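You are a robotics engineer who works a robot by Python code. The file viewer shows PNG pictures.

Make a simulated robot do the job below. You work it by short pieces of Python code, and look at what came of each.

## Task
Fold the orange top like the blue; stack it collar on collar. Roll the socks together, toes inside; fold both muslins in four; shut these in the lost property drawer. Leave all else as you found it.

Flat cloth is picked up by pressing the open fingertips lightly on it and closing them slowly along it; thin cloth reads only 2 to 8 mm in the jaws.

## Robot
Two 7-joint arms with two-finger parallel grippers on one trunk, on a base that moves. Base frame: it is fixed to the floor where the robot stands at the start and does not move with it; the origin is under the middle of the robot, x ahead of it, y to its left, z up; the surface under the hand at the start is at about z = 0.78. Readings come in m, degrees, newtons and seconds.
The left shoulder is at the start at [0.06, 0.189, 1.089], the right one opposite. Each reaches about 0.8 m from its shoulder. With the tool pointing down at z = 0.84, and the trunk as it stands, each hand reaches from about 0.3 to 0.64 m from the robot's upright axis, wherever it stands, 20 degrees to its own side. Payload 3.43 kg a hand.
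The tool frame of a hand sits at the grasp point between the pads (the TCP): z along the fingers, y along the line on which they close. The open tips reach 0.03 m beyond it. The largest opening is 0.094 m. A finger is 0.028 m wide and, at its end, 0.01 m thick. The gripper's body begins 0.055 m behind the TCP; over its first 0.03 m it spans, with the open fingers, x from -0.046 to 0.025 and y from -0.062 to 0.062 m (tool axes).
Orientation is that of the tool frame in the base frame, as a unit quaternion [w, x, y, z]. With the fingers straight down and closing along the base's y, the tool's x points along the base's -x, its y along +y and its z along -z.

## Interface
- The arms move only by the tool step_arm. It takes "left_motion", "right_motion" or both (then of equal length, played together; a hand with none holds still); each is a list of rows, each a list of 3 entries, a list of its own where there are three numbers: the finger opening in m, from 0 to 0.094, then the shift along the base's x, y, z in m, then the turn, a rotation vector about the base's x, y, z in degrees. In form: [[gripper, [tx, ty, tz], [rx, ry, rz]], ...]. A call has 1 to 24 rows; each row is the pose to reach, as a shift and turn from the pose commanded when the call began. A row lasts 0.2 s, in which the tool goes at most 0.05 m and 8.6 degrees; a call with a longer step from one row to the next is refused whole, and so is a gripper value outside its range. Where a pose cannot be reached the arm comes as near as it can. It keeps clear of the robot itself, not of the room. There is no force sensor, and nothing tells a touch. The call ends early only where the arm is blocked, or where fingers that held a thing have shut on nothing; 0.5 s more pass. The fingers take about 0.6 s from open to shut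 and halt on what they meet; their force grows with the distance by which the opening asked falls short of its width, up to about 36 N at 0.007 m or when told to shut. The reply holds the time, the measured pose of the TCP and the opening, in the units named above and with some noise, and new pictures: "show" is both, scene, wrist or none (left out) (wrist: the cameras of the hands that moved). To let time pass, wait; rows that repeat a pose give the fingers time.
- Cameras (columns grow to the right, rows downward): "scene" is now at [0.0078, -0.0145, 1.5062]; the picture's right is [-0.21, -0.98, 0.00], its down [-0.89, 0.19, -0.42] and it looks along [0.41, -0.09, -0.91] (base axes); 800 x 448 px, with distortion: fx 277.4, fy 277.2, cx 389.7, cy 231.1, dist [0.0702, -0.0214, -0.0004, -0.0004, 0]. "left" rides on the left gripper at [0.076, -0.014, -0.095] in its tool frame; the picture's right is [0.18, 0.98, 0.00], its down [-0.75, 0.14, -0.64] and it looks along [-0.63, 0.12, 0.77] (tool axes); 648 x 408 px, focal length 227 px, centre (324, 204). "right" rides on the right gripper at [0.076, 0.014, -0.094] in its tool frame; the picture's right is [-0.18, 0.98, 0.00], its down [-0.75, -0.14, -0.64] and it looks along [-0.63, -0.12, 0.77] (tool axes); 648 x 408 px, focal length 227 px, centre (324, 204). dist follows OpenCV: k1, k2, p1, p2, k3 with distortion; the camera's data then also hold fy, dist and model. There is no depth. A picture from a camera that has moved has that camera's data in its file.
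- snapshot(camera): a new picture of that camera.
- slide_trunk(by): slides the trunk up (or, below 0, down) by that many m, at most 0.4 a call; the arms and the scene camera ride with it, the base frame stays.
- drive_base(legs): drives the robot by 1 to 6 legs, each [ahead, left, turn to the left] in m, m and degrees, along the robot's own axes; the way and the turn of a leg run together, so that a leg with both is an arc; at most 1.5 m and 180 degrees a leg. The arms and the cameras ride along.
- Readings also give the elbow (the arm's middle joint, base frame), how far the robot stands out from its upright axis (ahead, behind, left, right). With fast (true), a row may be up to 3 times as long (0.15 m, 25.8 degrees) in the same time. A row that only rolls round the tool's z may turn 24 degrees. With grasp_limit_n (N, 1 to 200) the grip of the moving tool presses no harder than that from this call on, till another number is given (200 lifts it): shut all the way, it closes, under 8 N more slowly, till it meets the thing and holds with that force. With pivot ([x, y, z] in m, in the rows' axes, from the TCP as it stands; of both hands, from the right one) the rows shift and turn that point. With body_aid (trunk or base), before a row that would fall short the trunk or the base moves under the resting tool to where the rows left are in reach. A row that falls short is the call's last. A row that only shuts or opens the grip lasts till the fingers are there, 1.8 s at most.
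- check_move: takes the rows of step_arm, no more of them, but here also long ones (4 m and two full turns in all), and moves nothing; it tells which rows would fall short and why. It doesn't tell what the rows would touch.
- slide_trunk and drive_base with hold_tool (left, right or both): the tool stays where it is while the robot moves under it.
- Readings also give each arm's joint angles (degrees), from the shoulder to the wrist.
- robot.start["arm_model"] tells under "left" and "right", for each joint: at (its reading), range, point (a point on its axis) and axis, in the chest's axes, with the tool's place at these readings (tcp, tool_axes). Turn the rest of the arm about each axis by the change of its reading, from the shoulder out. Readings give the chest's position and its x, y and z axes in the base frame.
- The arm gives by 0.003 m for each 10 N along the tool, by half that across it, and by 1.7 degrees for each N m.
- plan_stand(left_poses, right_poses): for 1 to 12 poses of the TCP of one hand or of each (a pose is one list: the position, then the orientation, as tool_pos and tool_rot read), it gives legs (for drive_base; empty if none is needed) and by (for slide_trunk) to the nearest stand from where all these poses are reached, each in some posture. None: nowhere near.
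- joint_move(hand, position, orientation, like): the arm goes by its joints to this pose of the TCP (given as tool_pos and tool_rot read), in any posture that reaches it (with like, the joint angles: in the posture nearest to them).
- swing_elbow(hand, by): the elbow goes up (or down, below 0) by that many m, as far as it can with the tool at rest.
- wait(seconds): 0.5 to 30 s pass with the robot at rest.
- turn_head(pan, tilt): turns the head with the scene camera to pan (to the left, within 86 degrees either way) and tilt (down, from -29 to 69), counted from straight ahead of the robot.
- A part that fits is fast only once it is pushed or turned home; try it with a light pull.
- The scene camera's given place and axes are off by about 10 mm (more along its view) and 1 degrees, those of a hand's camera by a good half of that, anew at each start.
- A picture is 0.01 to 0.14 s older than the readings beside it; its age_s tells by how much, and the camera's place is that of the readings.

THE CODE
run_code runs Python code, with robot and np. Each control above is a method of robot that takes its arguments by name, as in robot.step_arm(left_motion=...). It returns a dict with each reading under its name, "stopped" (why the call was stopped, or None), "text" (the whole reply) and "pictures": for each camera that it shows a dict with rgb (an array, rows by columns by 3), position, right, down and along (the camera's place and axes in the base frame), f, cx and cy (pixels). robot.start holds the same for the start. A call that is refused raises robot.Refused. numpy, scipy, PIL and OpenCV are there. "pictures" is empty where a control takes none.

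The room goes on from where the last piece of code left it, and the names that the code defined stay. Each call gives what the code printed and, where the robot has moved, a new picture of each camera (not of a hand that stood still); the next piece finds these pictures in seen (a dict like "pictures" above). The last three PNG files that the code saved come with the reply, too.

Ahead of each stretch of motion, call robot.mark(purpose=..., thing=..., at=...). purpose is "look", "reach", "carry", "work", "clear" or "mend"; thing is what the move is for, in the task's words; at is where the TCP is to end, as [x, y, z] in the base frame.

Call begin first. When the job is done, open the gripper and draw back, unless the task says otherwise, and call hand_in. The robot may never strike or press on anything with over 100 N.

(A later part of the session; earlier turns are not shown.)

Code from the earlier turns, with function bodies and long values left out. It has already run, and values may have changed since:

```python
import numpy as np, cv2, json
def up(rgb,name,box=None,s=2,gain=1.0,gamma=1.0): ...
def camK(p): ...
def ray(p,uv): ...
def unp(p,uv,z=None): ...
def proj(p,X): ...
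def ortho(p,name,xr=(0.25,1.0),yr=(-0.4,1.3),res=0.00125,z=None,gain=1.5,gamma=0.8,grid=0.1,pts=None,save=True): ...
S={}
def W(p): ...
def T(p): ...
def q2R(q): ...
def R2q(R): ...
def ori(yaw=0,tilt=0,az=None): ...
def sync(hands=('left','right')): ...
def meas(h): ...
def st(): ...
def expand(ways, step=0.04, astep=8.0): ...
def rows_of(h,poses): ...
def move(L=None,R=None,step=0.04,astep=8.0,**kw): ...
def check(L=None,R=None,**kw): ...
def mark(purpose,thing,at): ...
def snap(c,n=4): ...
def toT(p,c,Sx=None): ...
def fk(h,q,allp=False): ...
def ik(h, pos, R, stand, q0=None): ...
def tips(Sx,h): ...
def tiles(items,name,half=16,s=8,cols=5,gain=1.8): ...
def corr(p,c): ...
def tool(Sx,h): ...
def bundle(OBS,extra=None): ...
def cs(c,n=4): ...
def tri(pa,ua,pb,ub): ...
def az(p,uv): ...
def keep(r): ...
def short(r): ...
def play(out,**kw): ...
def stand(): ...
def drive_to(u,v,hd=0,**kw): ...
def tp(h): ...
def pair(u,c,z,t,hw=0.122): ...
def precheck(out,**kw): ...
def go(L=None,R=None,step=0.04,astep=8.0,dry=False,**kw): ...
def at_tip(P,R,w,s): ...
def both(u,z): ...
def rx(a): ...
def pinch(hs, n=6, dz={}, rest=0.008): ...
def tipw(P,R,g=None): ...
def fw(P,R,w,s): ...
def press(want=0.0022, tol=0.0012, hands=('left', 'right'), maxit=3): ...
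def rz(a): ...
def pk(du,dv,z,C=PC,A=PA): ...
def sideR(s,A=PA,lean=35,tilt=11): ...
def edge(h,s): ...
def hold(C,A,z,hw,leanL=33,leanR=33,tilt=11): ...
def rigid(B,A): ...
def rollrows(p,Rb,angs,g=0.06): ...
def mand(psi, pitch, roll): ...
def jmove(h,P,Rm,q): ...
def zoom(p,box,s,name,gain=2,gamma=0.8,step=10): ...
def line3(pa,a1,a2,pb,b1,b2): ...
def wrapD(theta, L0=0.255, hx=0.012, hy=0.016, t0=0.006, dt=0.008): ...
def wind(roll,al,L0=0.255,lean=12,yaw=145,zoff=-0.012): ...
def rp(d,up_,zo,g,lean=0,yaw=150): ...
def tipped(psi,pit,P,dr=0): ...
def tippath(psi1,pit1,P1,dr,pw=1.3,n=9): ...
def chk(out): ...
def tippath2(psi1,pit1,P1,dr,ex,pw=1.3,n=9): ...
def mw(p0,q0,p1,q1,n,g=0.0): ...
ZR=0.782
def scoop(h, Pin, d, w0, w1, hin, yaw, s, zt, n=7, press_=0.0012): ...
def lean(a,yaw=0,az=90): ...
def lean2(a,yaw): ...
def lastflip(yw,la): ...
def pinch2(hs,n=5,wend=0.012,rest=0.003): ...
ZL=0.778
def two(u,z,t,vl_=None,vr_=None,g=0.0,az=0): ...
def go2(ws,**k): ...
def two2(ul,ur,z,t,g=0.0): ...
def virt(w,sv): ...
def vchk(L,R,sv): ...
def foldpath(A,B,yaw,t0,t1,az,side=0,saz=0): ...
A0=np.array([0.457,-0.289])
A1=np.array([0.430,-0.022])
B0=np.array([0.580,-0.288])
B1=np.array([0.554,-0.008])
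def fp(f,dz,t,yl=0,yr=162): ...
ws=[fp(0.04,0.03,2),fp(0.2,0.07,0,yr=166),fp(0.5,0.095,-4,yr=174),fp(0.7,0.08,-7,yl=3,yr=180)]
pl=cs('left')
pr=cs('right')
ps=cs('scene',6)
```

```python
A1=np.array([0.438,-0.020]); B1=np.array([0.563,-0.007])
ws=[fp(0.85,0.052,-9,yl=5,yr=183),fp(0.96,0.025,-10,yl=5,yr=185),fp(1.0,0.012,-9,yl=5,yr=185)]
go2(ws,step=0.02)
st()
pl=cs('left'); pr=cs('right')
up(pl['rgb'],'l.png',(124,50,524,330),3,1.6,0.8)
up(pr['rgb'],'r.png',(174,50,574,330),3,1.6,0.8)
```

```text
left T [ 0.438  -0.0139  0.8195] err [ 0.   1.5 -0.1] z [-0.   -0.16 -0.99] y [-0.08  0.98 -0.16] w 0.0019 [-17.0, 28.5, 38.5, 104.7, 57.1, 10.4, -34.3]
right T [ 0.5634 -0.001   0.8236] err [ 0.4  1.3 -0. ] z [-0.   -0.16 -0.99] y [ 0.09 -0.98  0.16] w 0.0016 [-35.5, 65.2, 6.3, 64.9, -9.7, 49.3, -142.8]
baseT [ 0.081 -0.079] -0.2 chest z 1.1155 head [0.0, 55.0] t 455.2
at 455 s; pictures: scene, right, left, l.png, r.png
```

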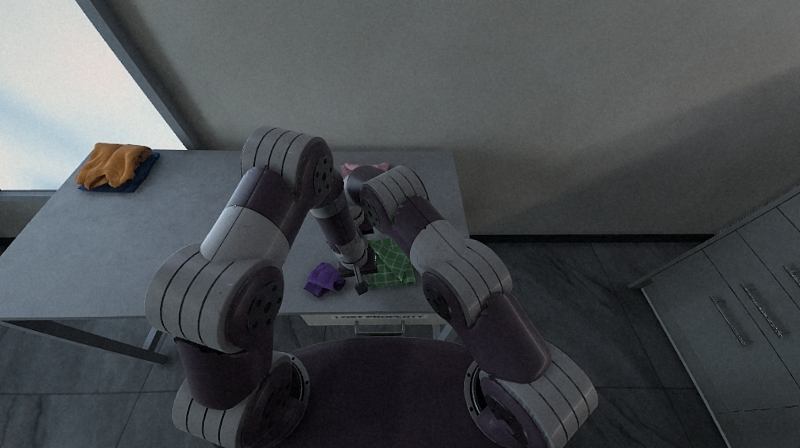

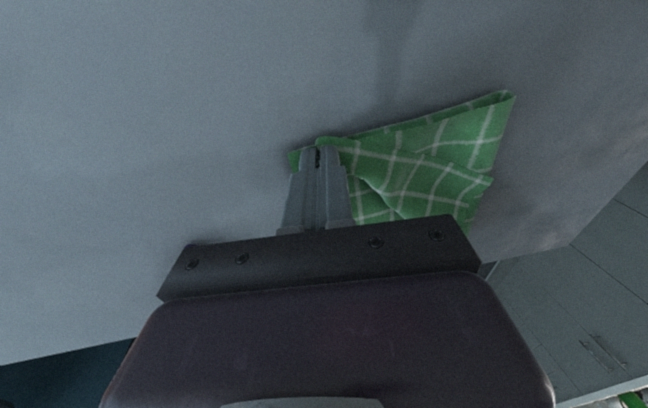

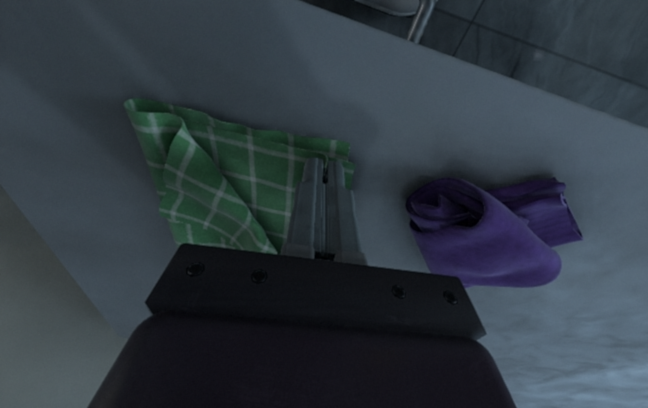

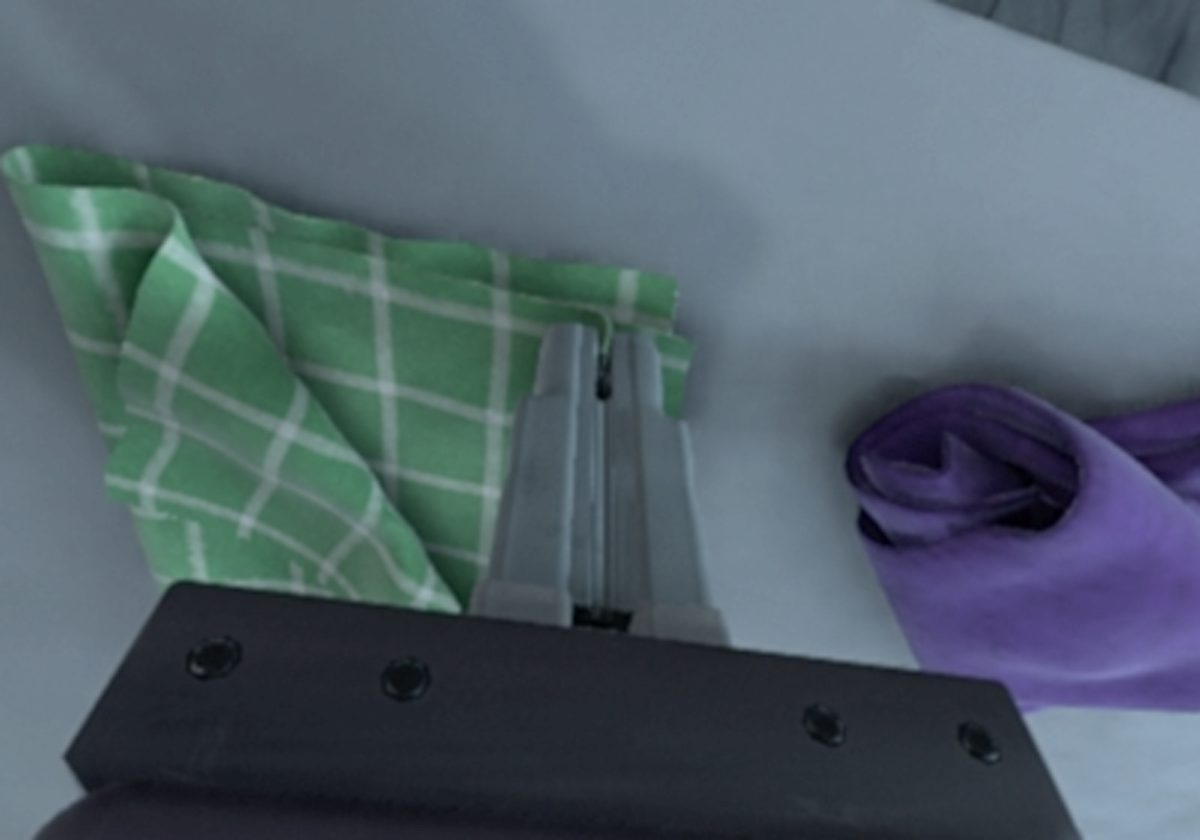

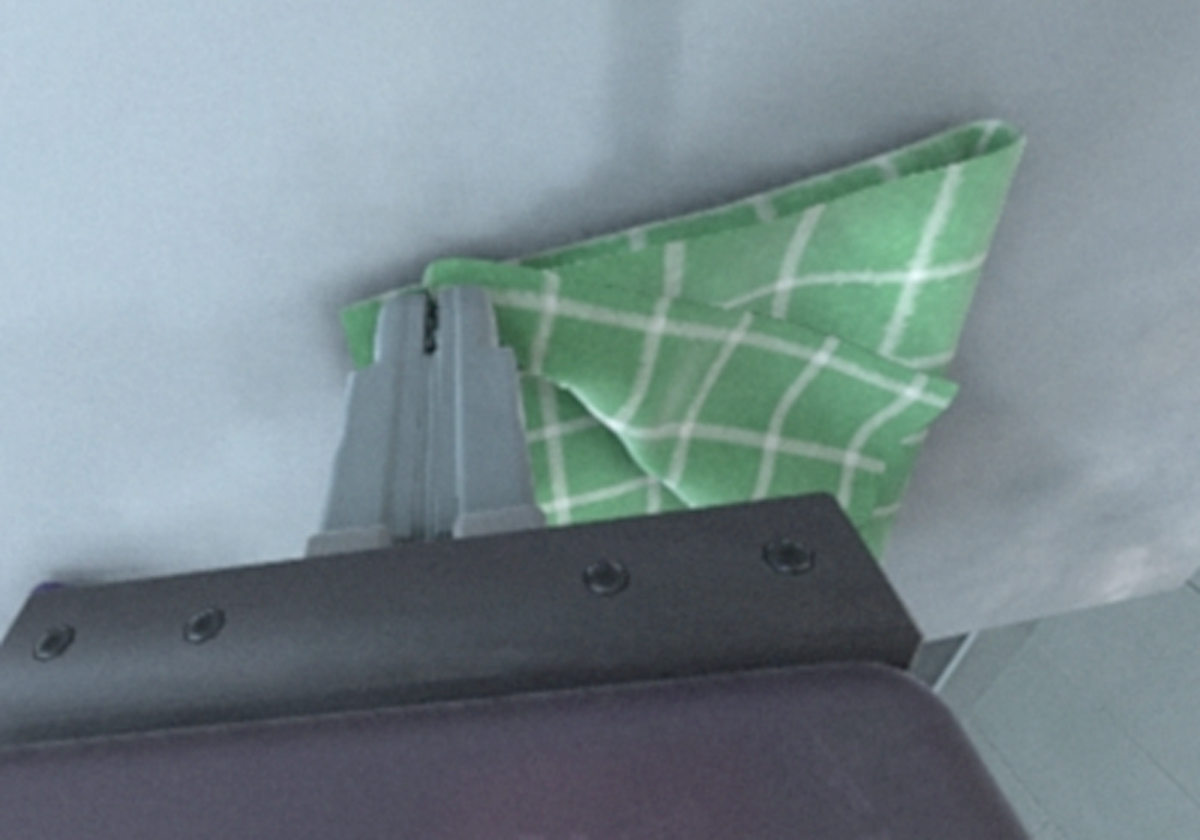

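```python
mark('clear','green muslin',(0.44,0.0,0.87))
def fq(dv,dz,t,g,yl=5,yr=185):
    return tipw([A1[0],A1[1]+dv,ZL+dz],lean(t,yl),g),tipw([B1[0],B1[1]+dv,ZR+dz],lean(t,yr),g)
go2([fq(0.0,0.009,-6,0.016),fq(0.004,0.008,-3,0.016),fq(0.016,0.007,-2,0.016),fq(0.026,0.008,-2,0.016),fq(0.027,0.035,-2,0.016)],step=0.02)
L=[((0.42,0.02,0.89),ori(-10,0),0.03)]
R=[((0.57,-0.06,0.88),ori(170,0),0.03)]
go(L=L,R=R,step=0.03)
st()
pl=cs('left'); pr=cs('right')
up(pl['rgb'],'l.png',(124,50,524,330),3,1.6,0.8)
up(pr['rgb'],'r.png',(174,50,574,330),3,1.6,0.8)
b=ortho(pr,'ro.png',xr=(0.38,0.64),yr=(-0.25,0.05),res=0.0004,z=ZR+0.004,grid=0.05)
```

```text
left T [0.4192 0.02   0.8905] err [-0.8  0.   0.5] z [ 0.  0. -1.] y [0.18 0.98 0.  ] w 0.03 [-18.0, 8.4, 44.1, 108.7, -0.6, 18.8, 8.7]
right T [ 0.5707 -0.0603  0.8812] err [ 0.7 -0.3  1.2] z [ 0.  0. -1.] y [-0.17 -0.99 -0.  ] w 0.0297 [-25.9, 52.2, 3.4, 84.8, 0.1, 39.4, -144.4]
baseT [ 0.081 -0.079] -0.2 chest z 1.1146 head [0.0, 55.0] t 459.5
at 459 s; pictures: scene, right, left, l.png, r.png, ro.png
```

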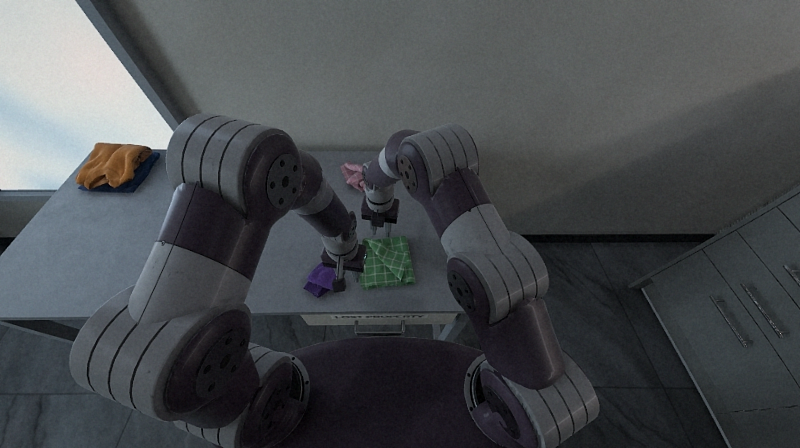

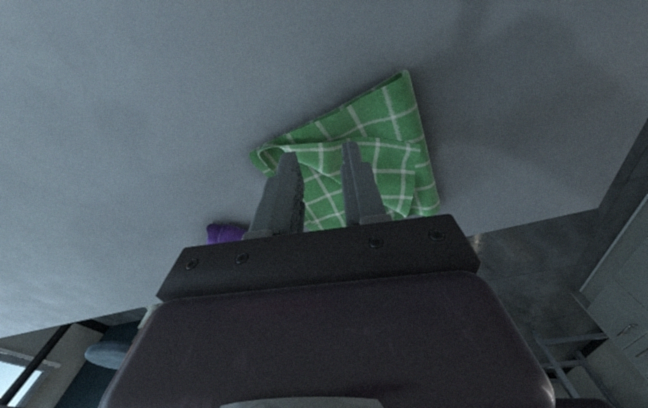

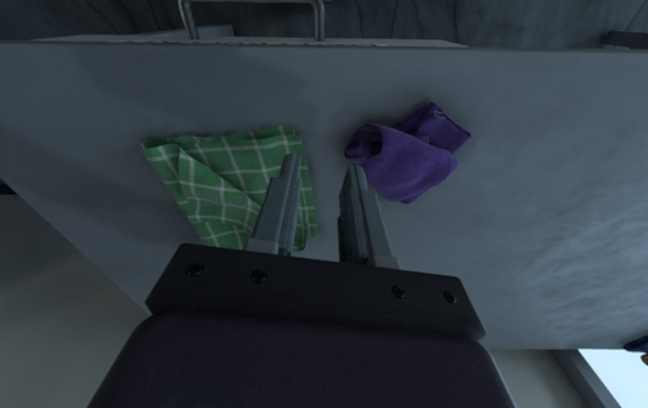

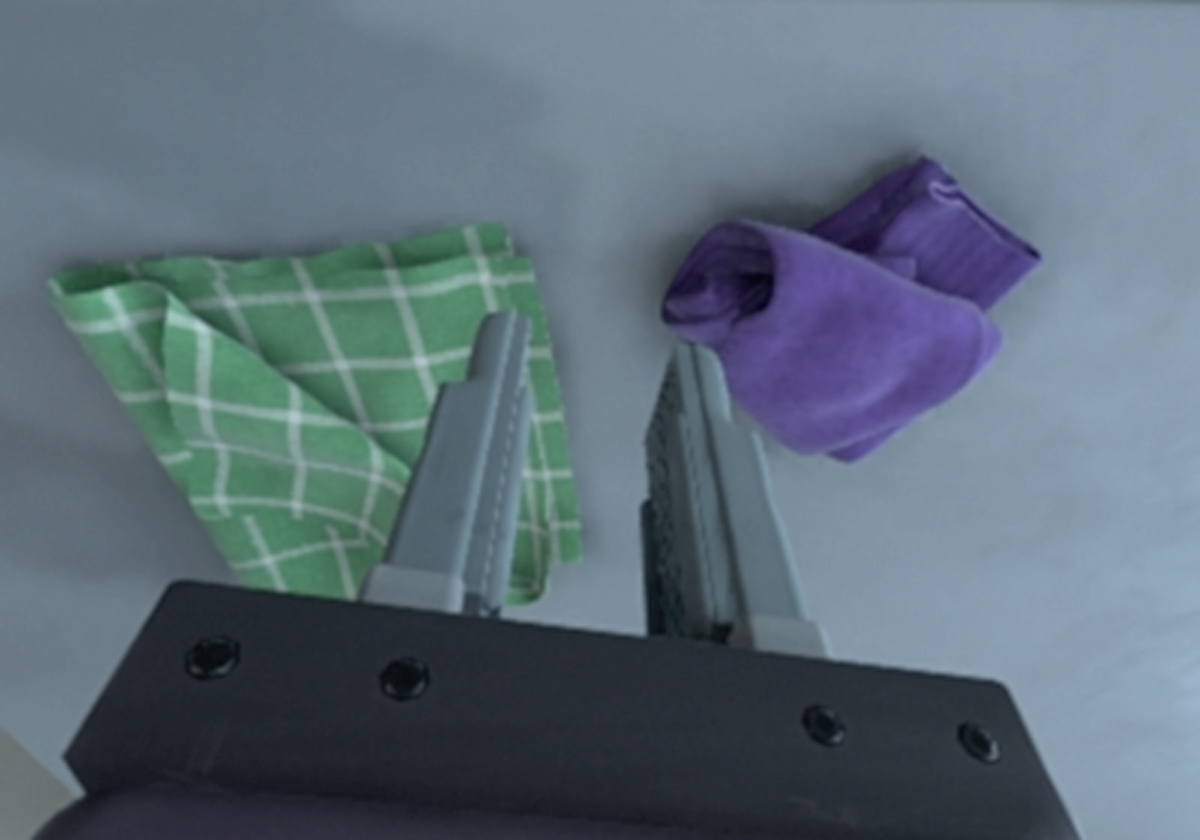

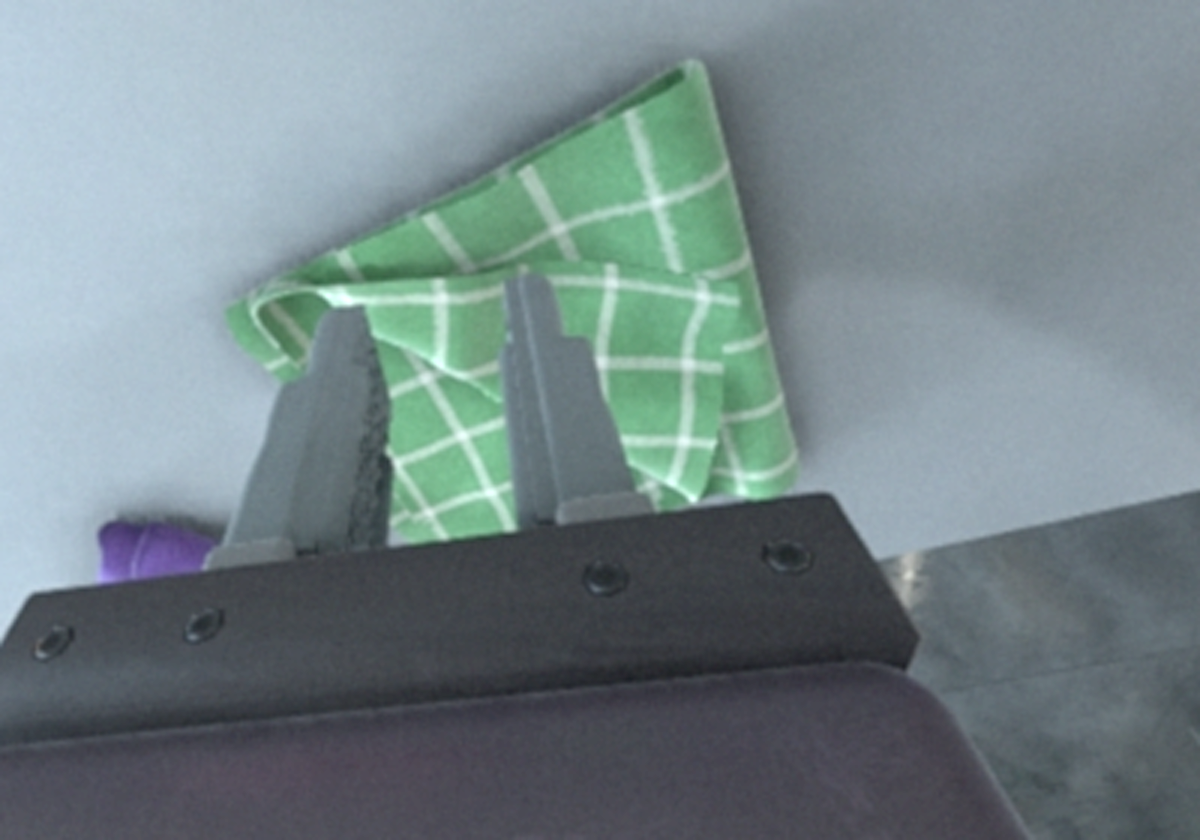

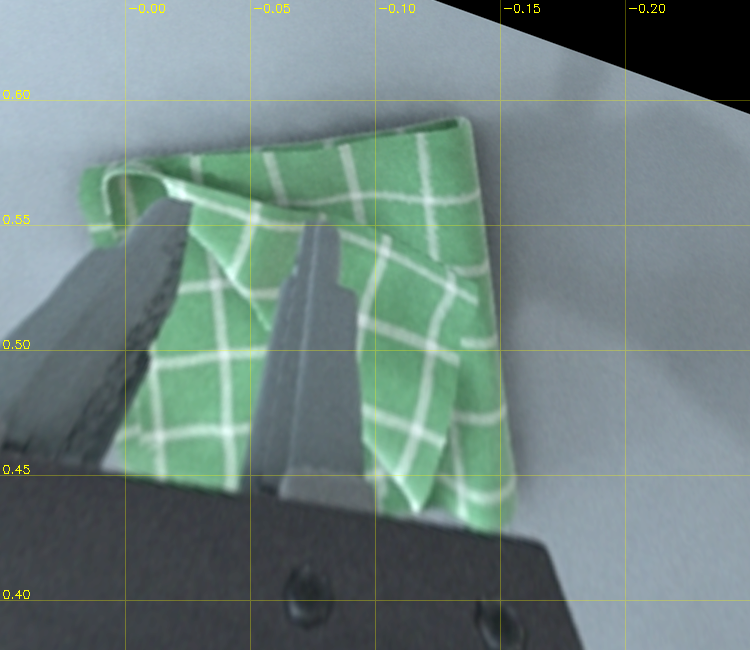

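```python
mark('mend','green muslin',(0.512,-0.113,0.816))
L=[((0.45,0.10,0.92),ori(-45,0),0.03),((0.47,0.16,0.93),ori(-80,0),0.03)]
R=[((0.54,-0.10,0.87),ori(100,0),0.025),((0.512,-0.113,0.845),ori(35,0),0.02)]
out=expand({'left':L,'right':R},0.04,8.0)
print(chk(out))
play(out)
st()
pr=cs('right')
up(pr['rgb'],'r.png',(174,50,474,260),4,1.4,0.8)
b=ortho(pr,'ro.png',xr=(0.40,0.60),yr=(-0.18,0.03),res=0.0003,z=ZR+0.008,grid=0.02)
```

```text
(True, 'every row is in reach')
left T [0.4694 0.1597 0.9301] err [-0.6 -0.3  0.1] z [-0. -0. -1.] y [ 0.98  0.18 -0.  ] w 0.03 [9.0, 9.7, 37.3, 103.4, 0.5, 29.5, -89.1]
right T [ 0.512  -0.1131  0.8461] err [-0.  -0.1  1.1] z [ 0. -0. -1.] y [-0.57  0.82 -0.  ] w 0.0208 [-22.9, 43.6, 13.7, 99.4, -0.6, 23.2, -11.8]
baseT [ 0.081 -0.079] -0.2 chest z 1.1147 head [0.0, 55.0] t 463.5
at 463 s; pictures: scene, right, left, r.png, ro.png
```

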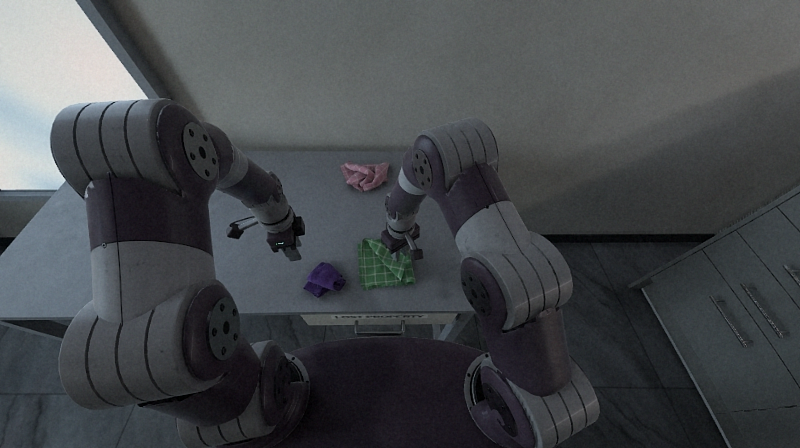

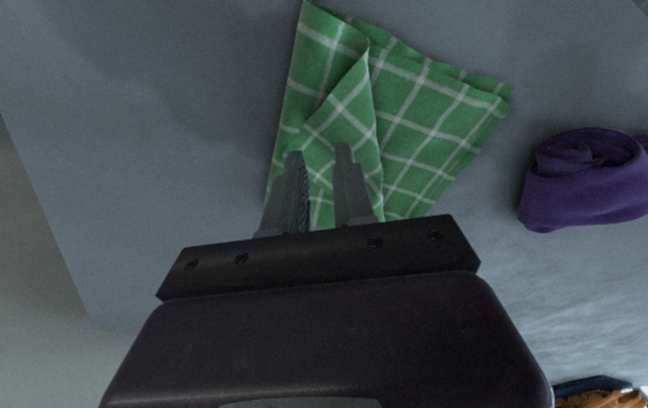

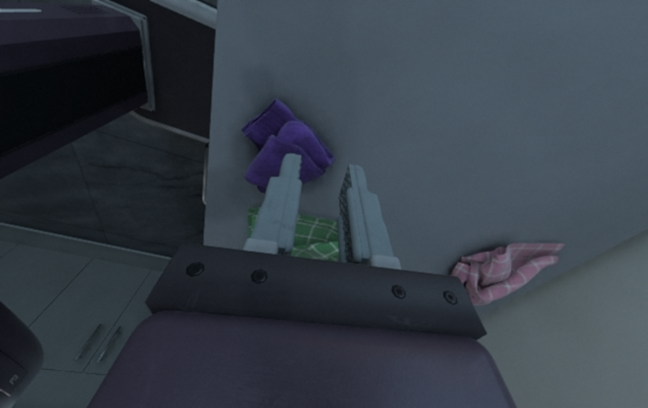

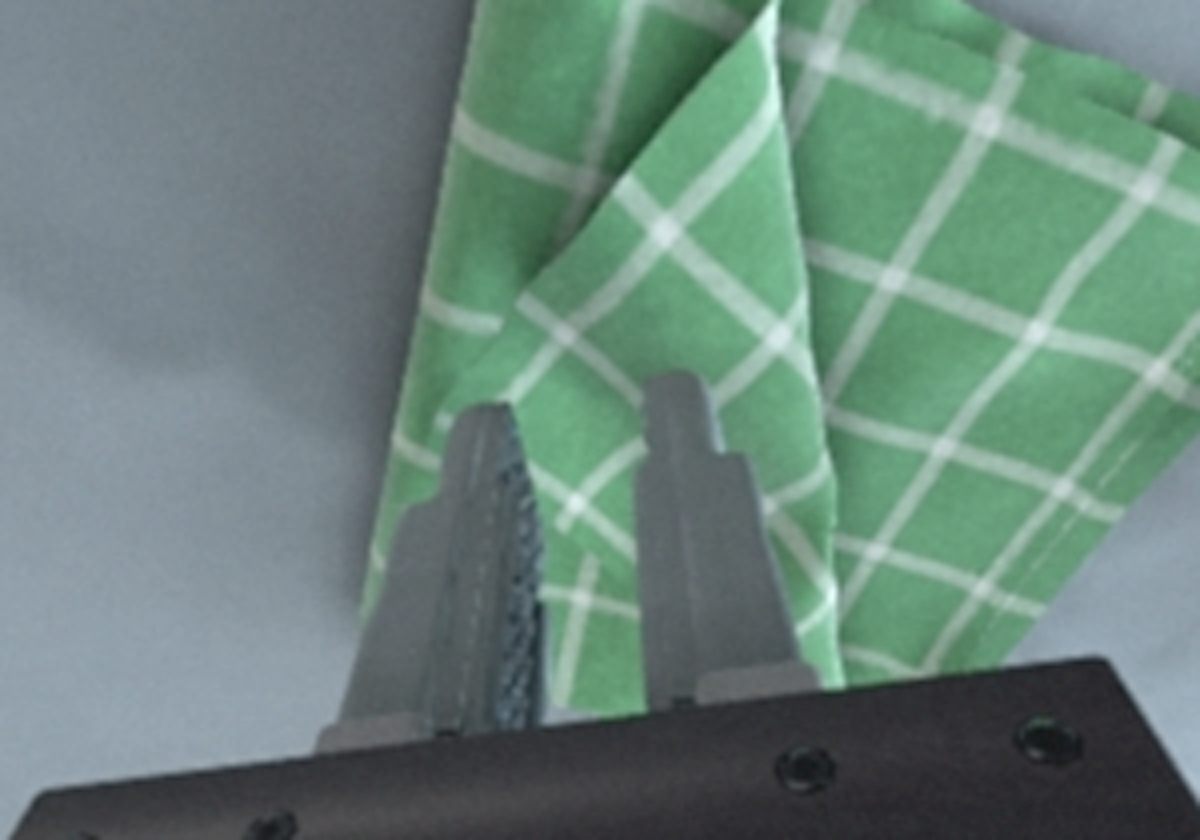

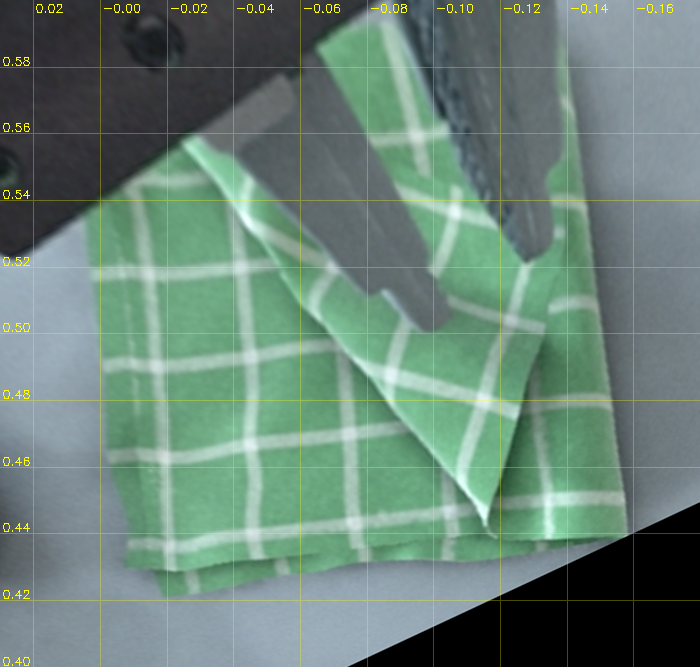

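```python
go(R=[((0.517,-0.112,0.826),ori(32,0),0.02),((0.517,-0.112,0.8145),ori(32,0),0.02)],step=0.015)
st()
pr=cs('right')
up(pr['rgb'],'r.png',(174,50,474,260),4,1.4,0.8)
```

```text
left T [0.4693 0.16   0.9303] err [-0.7 -0.   0.3] z [ 0. -0. -1.] y [ 0.98  0.18 -0.  ] w 0.03 [9.0, 9.7, 37.3, 103.4, 0.4, 29.5, -88.9]
right T [ 0.517  -0.1124  0.8156] err [ 0.  -0.4  1.1] z [ 0. -0. -1.] y [-0.54  0.84 -0.  ] w 0.0197 [-22.6, 48.5, 14.6, 95.8, -0.2, 21.0, -9.6]
baseT [ 0.081 -0.079] -0.2 chest z 1.1147 head [0.0, 55.0] t 464.8
at 465 s; pictures: scene, right, r.png
```

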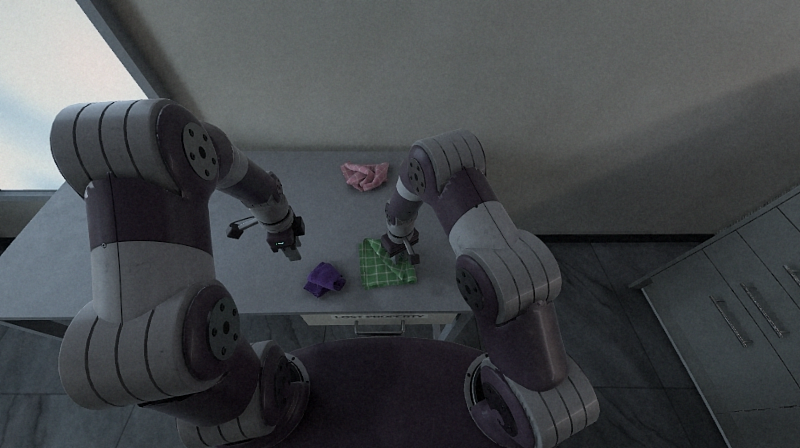

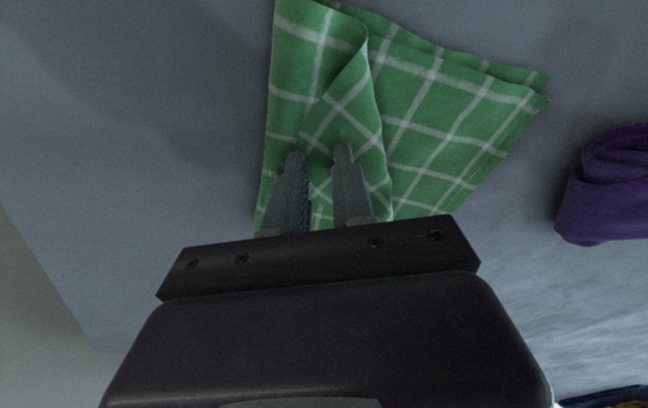

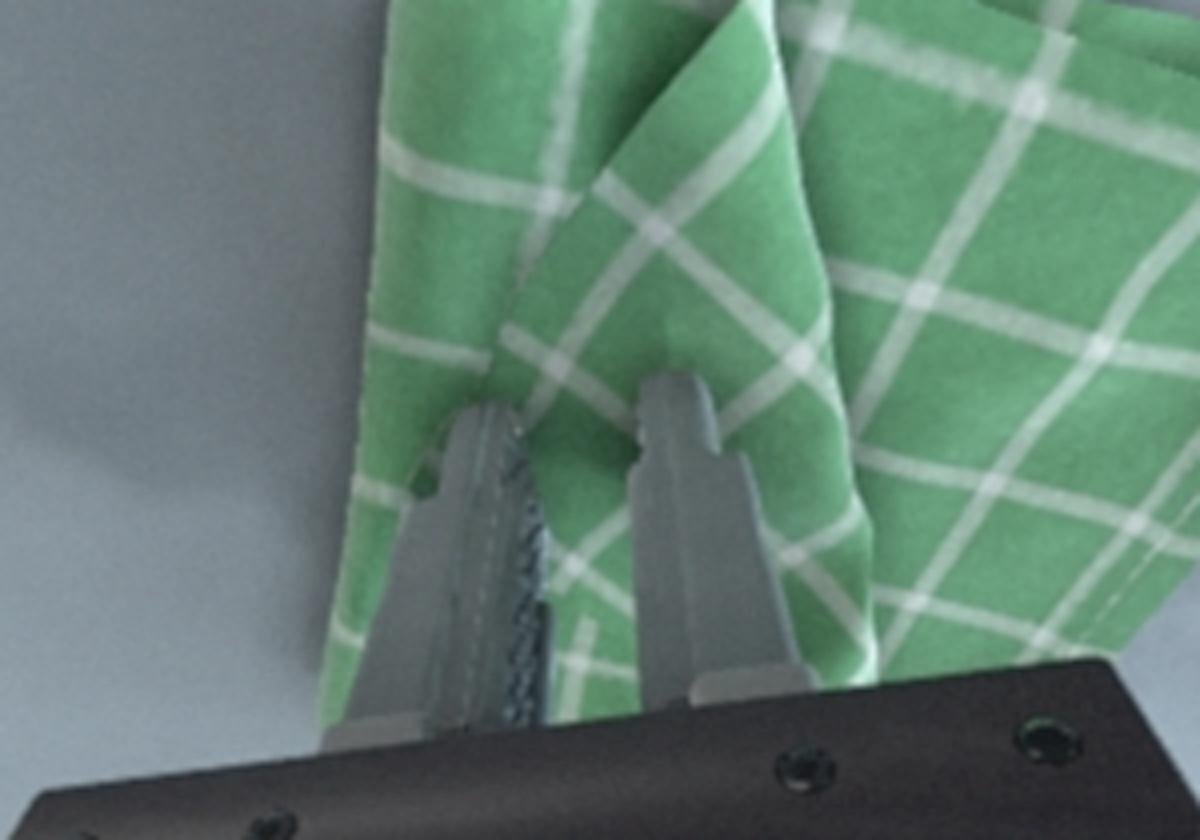

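```python
go(R=[((0.517,-0.112,0.8132),)])
print(meas('right'))
pinch2({'right':0},3)
print(S['right_width'],meas('right'))
go(R=[((0.511,-0.104,0.84),)],step=0.015)
st()
pr=cs('right')
up(pr['rgb'],'r.png',(174,50,474,260),4,1.4,0.8)
ps=cs('scene',6)
up(ps['rgb'],'s.png',(330,215,460,305),8,1.8,0.8)
```

```text
[ 0.51704949 -0.11241173  0.8156    ]
0.0019 [ 0.5170331  -0.11221241  0.8152    ]
left T [0.4697 0.16   0.9302] err [-0.3  0.   0.2] z [-0. -0. -1.] y [ 0.98  0.18 -0.  ] w 0.03 [9.0, 9.7, 37.3, 103.4, 0.4, 29.5, -88.9]
right T [ 0.511  -0.1045  0.8407] err [-0.  -0.5  0.7] z [-0. -0. -1.] y [-0.53  0.85 -0.  ] w 0.0019 [-24.1, 44.6, 14.0, 98.1, -0.7, 23.3, -7.5]
baseT [ 0.081 -0.079] -0.2 chest z 1.1146 head [0.0, 55.0] t 472.7
at 473 s; pictures: scene, right, r.png, s.png
```

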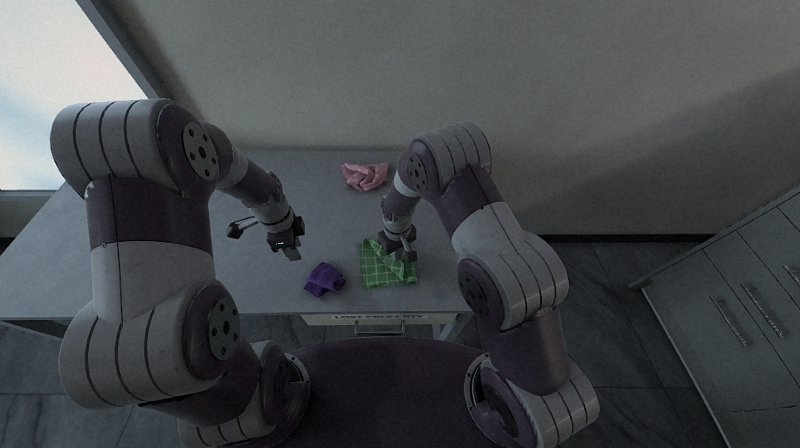

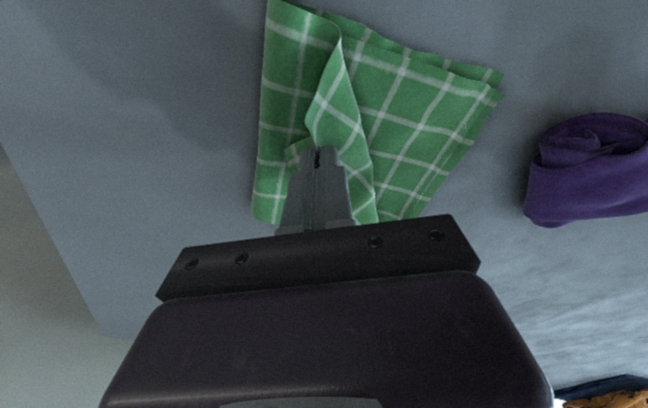

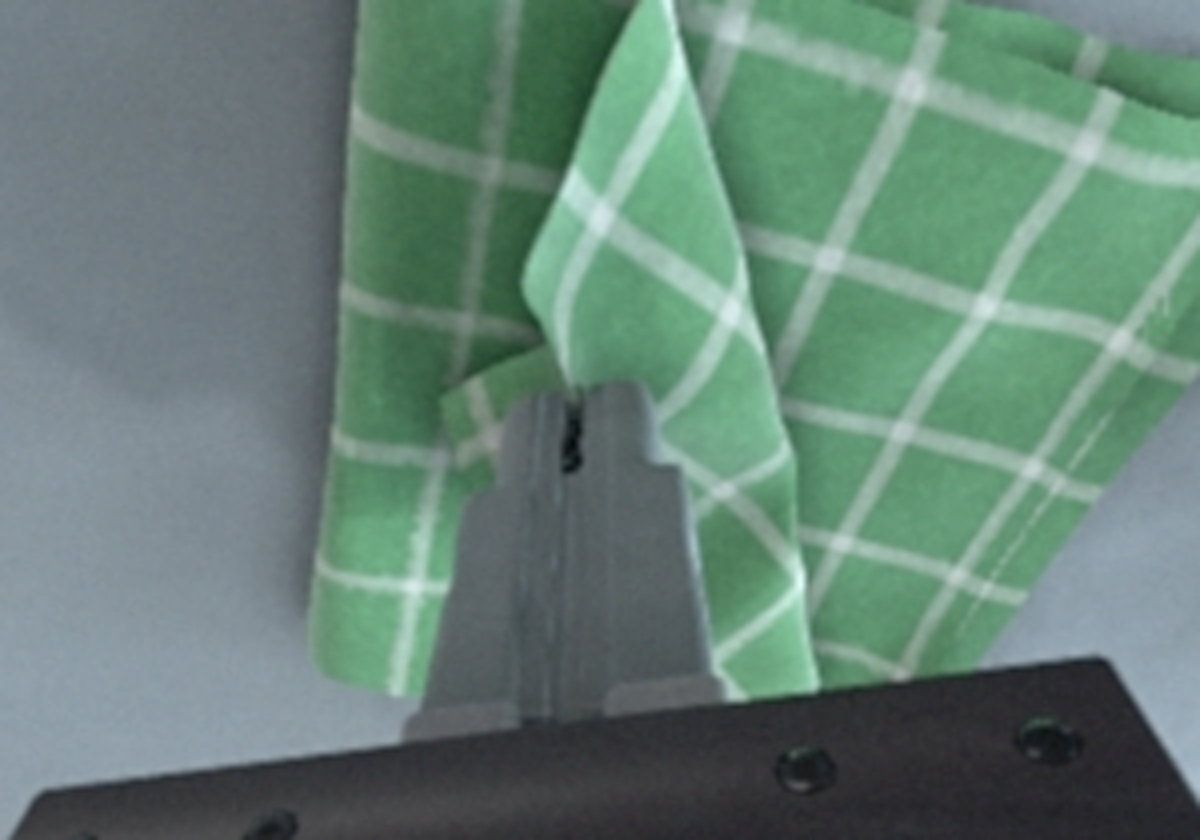

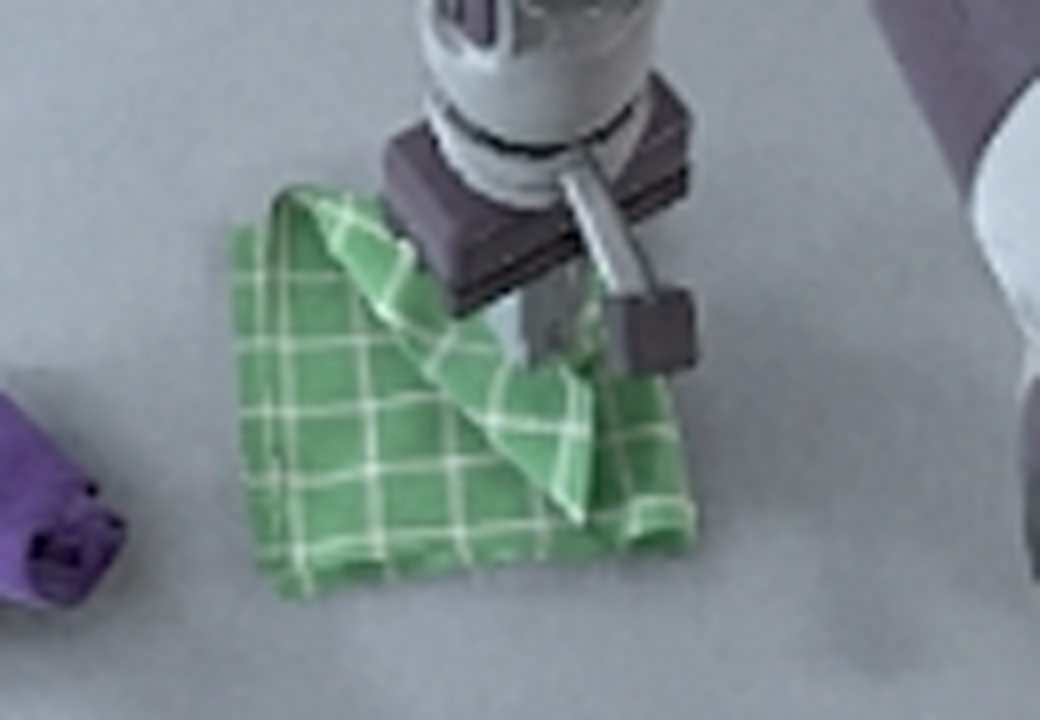

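```python
P0=np.array([0.517,-0.112]); P1=np.array([0.449,-0.036])
def fr(f,dz,t,g=0.0): return tipw([*(P0+(P1-P0)*f),ZR+dz],ori(38,t,-50),g)
for tm in (30,24,18,12,6):
    ws=[fr(0.3,0.042,tm*0.25),fr(0.55,0.045,tm*0.55),fr(0.85,0.03,tm*0.85),fr(1.0,0.014,tm)]
    ok,tx=chk(expand({'right':ws},0.02))
    if ok: break
print(tm,ok)
go(R=ws,step=0.02)
st()
pr=cs('right')
up(pr['rgb'],'r.png',(174,50,474,260),4,1.4,0.8)
ps=cs('scene',6)
up(ps['rgb'],'s.png',(330,215,460,305),8,1.8,0.8)
```

```text
30 True
left T [0.4694 0.1602 0.9302] err [-0.6  0.2  0.2] z [ 0. -0. -1.] y [ 0.98  0.18 -0.  ] w 0.03 [8.9, 9.8, 37.3, 103.3, 0.4, 29.6, -88.8]
right T [ 0.4401 -0.0247  0.8232] err [ 0.7 -0.2  1.2] z [ 0.32 -0.38 -0.87] y [-0.53  0.68 -0.5 ] w 0.0019 [-54.2, 45.6, 25.2, 90.0, -50.6, 38.9, 61.3]
baseT [ 0.081 -0.079] -0.2 chest z 1.1147 head [0.0, 55.0] t 474.8
at 475 s; pictures: scene, right, r.png, s.png
```

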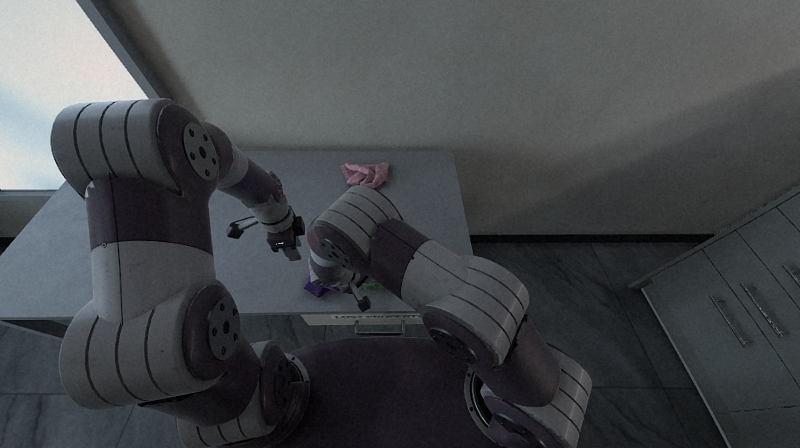

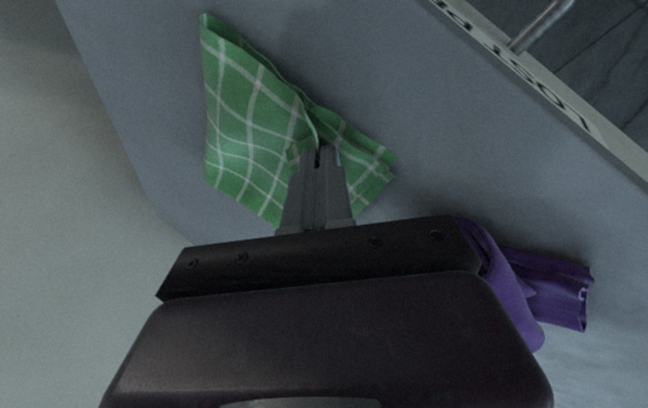

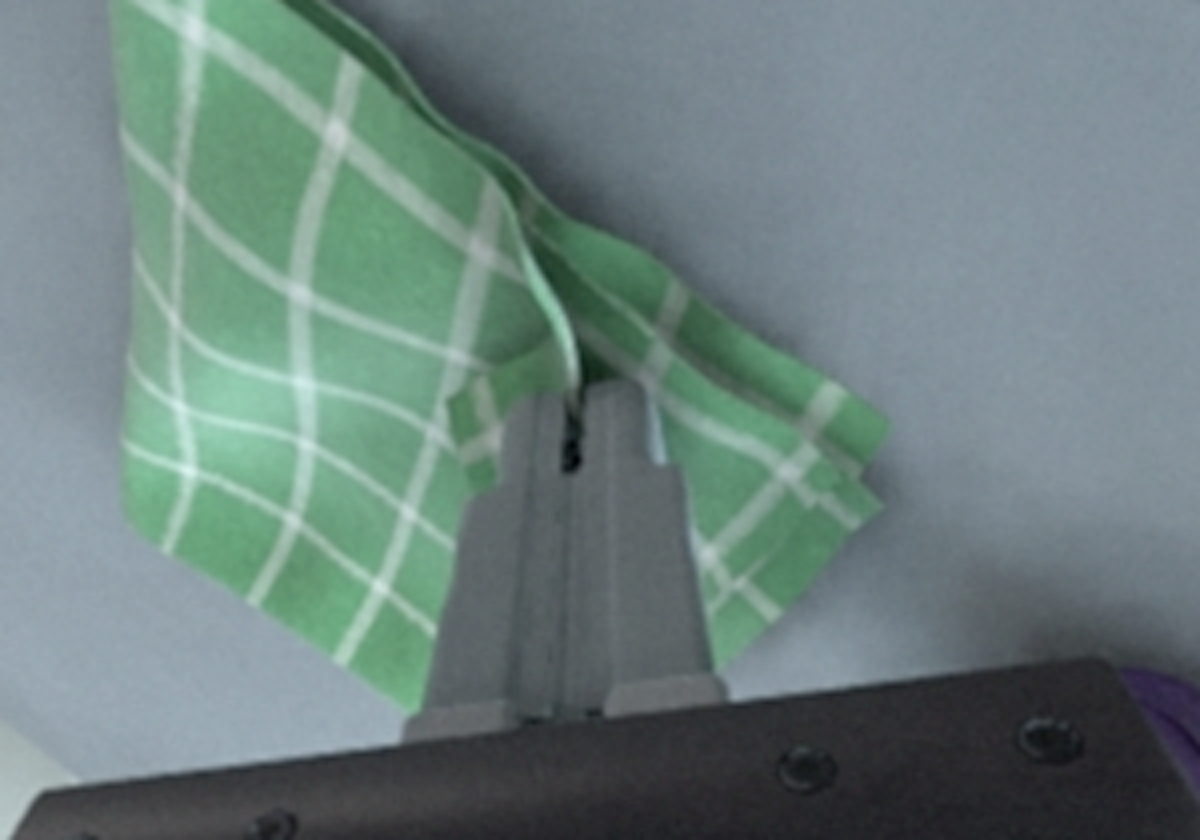

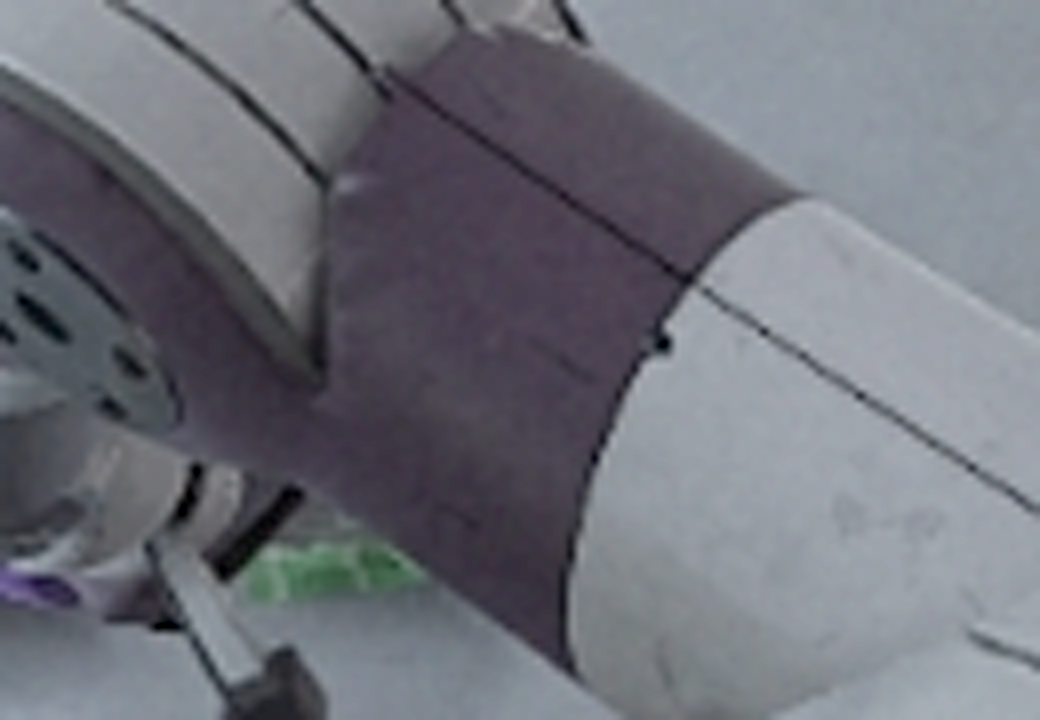

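```python
go(R=[fr(1.02,0.014,26,0.02),fr(1.0,0.024,14,0.04),fr(0.9,0.035,0,0.06)],step=0.02)
st()
pr=cs('right')
up(pr['rgb'],'r.png',(174,50,474,260),4,1.4,0.8)
b=ortho(pr,'ro.png',xr=(0.40,0.60),yr=(-0.18,0.03),res=0.0003,z=ZR+0.004,grid=0.02)
```

```text
left T [0.469  0.1603 0.9301] err [-1.   0.3  0.1] z [ 0.   -0.01 -1.  ] y [ 0.98  0.18 -0.  ] w 0.03 [9.0, 9.7, 37.3, 103.4, 0.4, 29.5, -88.9]
right T [ 0.4562 -0.0436  0.8482] err [0.4 0.  1.2] z [ 0. -0. -1.] y [-0.61  0.79 -0.  ] w 0.0599 [-35.7, 41.2, 15.2, 102.5, -0.9, 21.0, -1.4]
baseT [ 0.081 -0.079] -0.2 chest z 1.1147 head [0.0, 55.0] t 476.6
at 477 s; pictures: scene, right, r.png, ro.png
```

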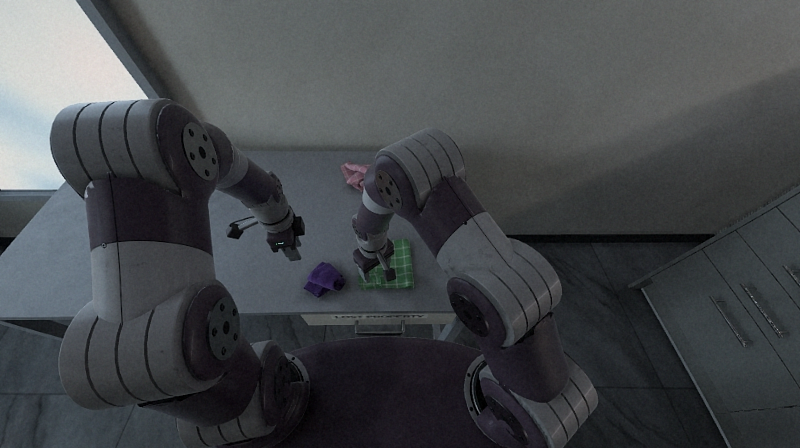

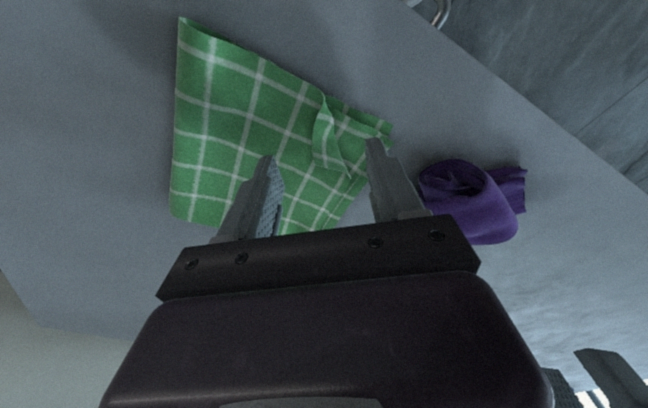

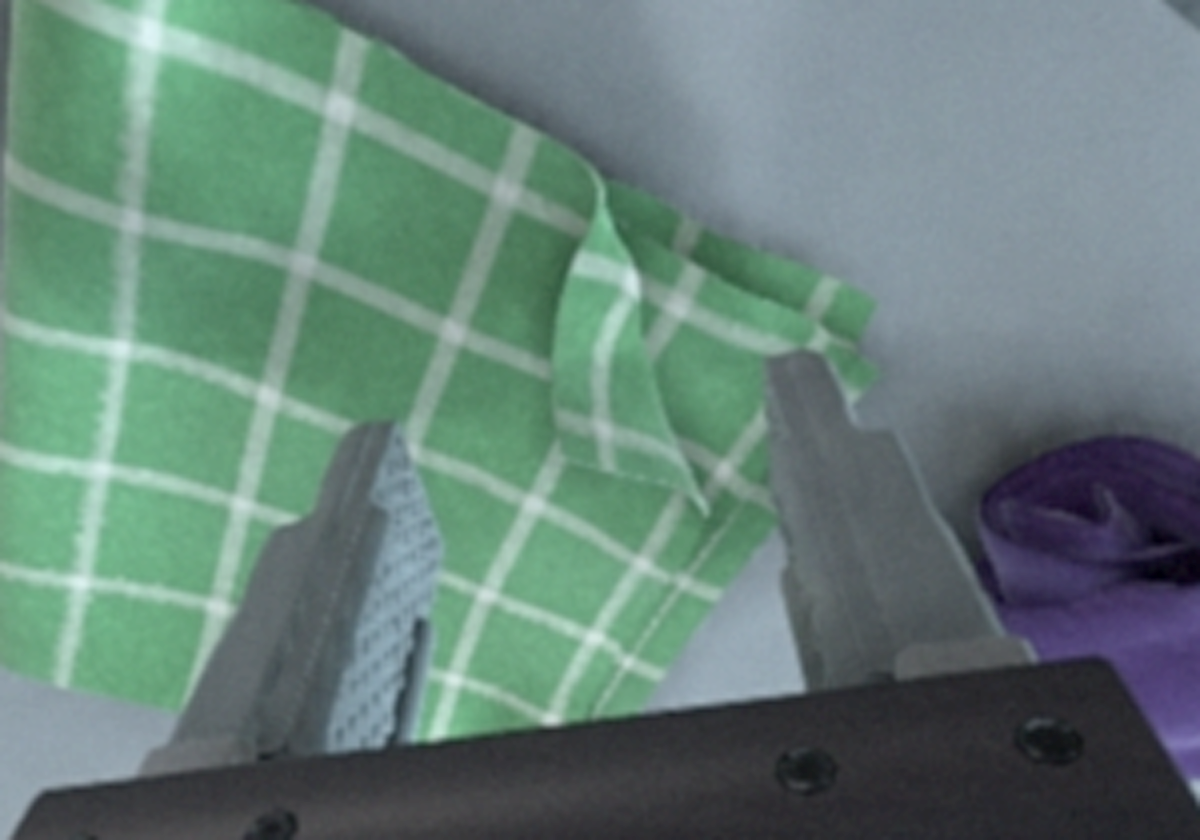

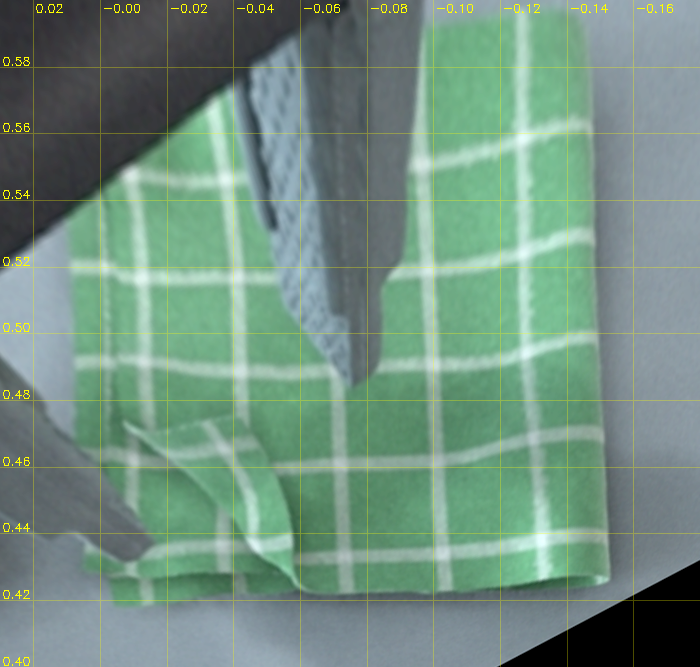

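```python
Rb=ori(42,5,135)
def fs(P,dz,w): return (at_tip([P[0],P[1],ZR+dz],Rb,w,-1),Rb,w)
go(R=[fs((0.487,-0.060),0.018,0.05),fs((0.486,-0.059),0.0065,0.05),fs((0.455,-0.031),0.0065,0.035),fs((0.428,-0.007),0.006,0.02),fs((0.424,-0.004),0.03,0.02)],step=0.018)
mark('clear','green muslin',(0.52,-0.14,0.92))
go(R=[((0.46,-0.06,0.89),ori(50,0),0.03),((0.52,-0.16,0.93),ori(70,0),0.03)])
st()
pr=cs('right')
b=ortho(pr,'ro.png',xr=(0.38,0.62),yr=(-0.18,0.06),res=0.0003,z=ZR+0.004,grid=0.02)
ps=cs('scene',6)
up(ps['rgb'],'s.png',(330,215,460,305),8,1.8,0.8)
```

```text
left T [0.4693 0.16   0.9301] err [-0.7 -0.   0.1] z [ 0. -0. -1.] y [ 0.98  0.18 -0.  ] w 0.03 [9.0, 9.7, 37.3, 103.4, 0.4, 29.5, -88.9]
right T [ 0.5208 -0.1605  0.9315] err [ 0.8 -0.5  1.5] z [ 0. -0. -1.] y [-0.94  0.34 -0.  ] w 0.03 [-16.0, 31.2, 11.4, 103.9, -0.1, 33.3, -54.3]
baseT [ 0.081 -0.079] -0.2 chest z 1.1147 head [0.0, 55.0] t 481.0
at 481 s; pictures: scene, right, ro.png, s.png
```

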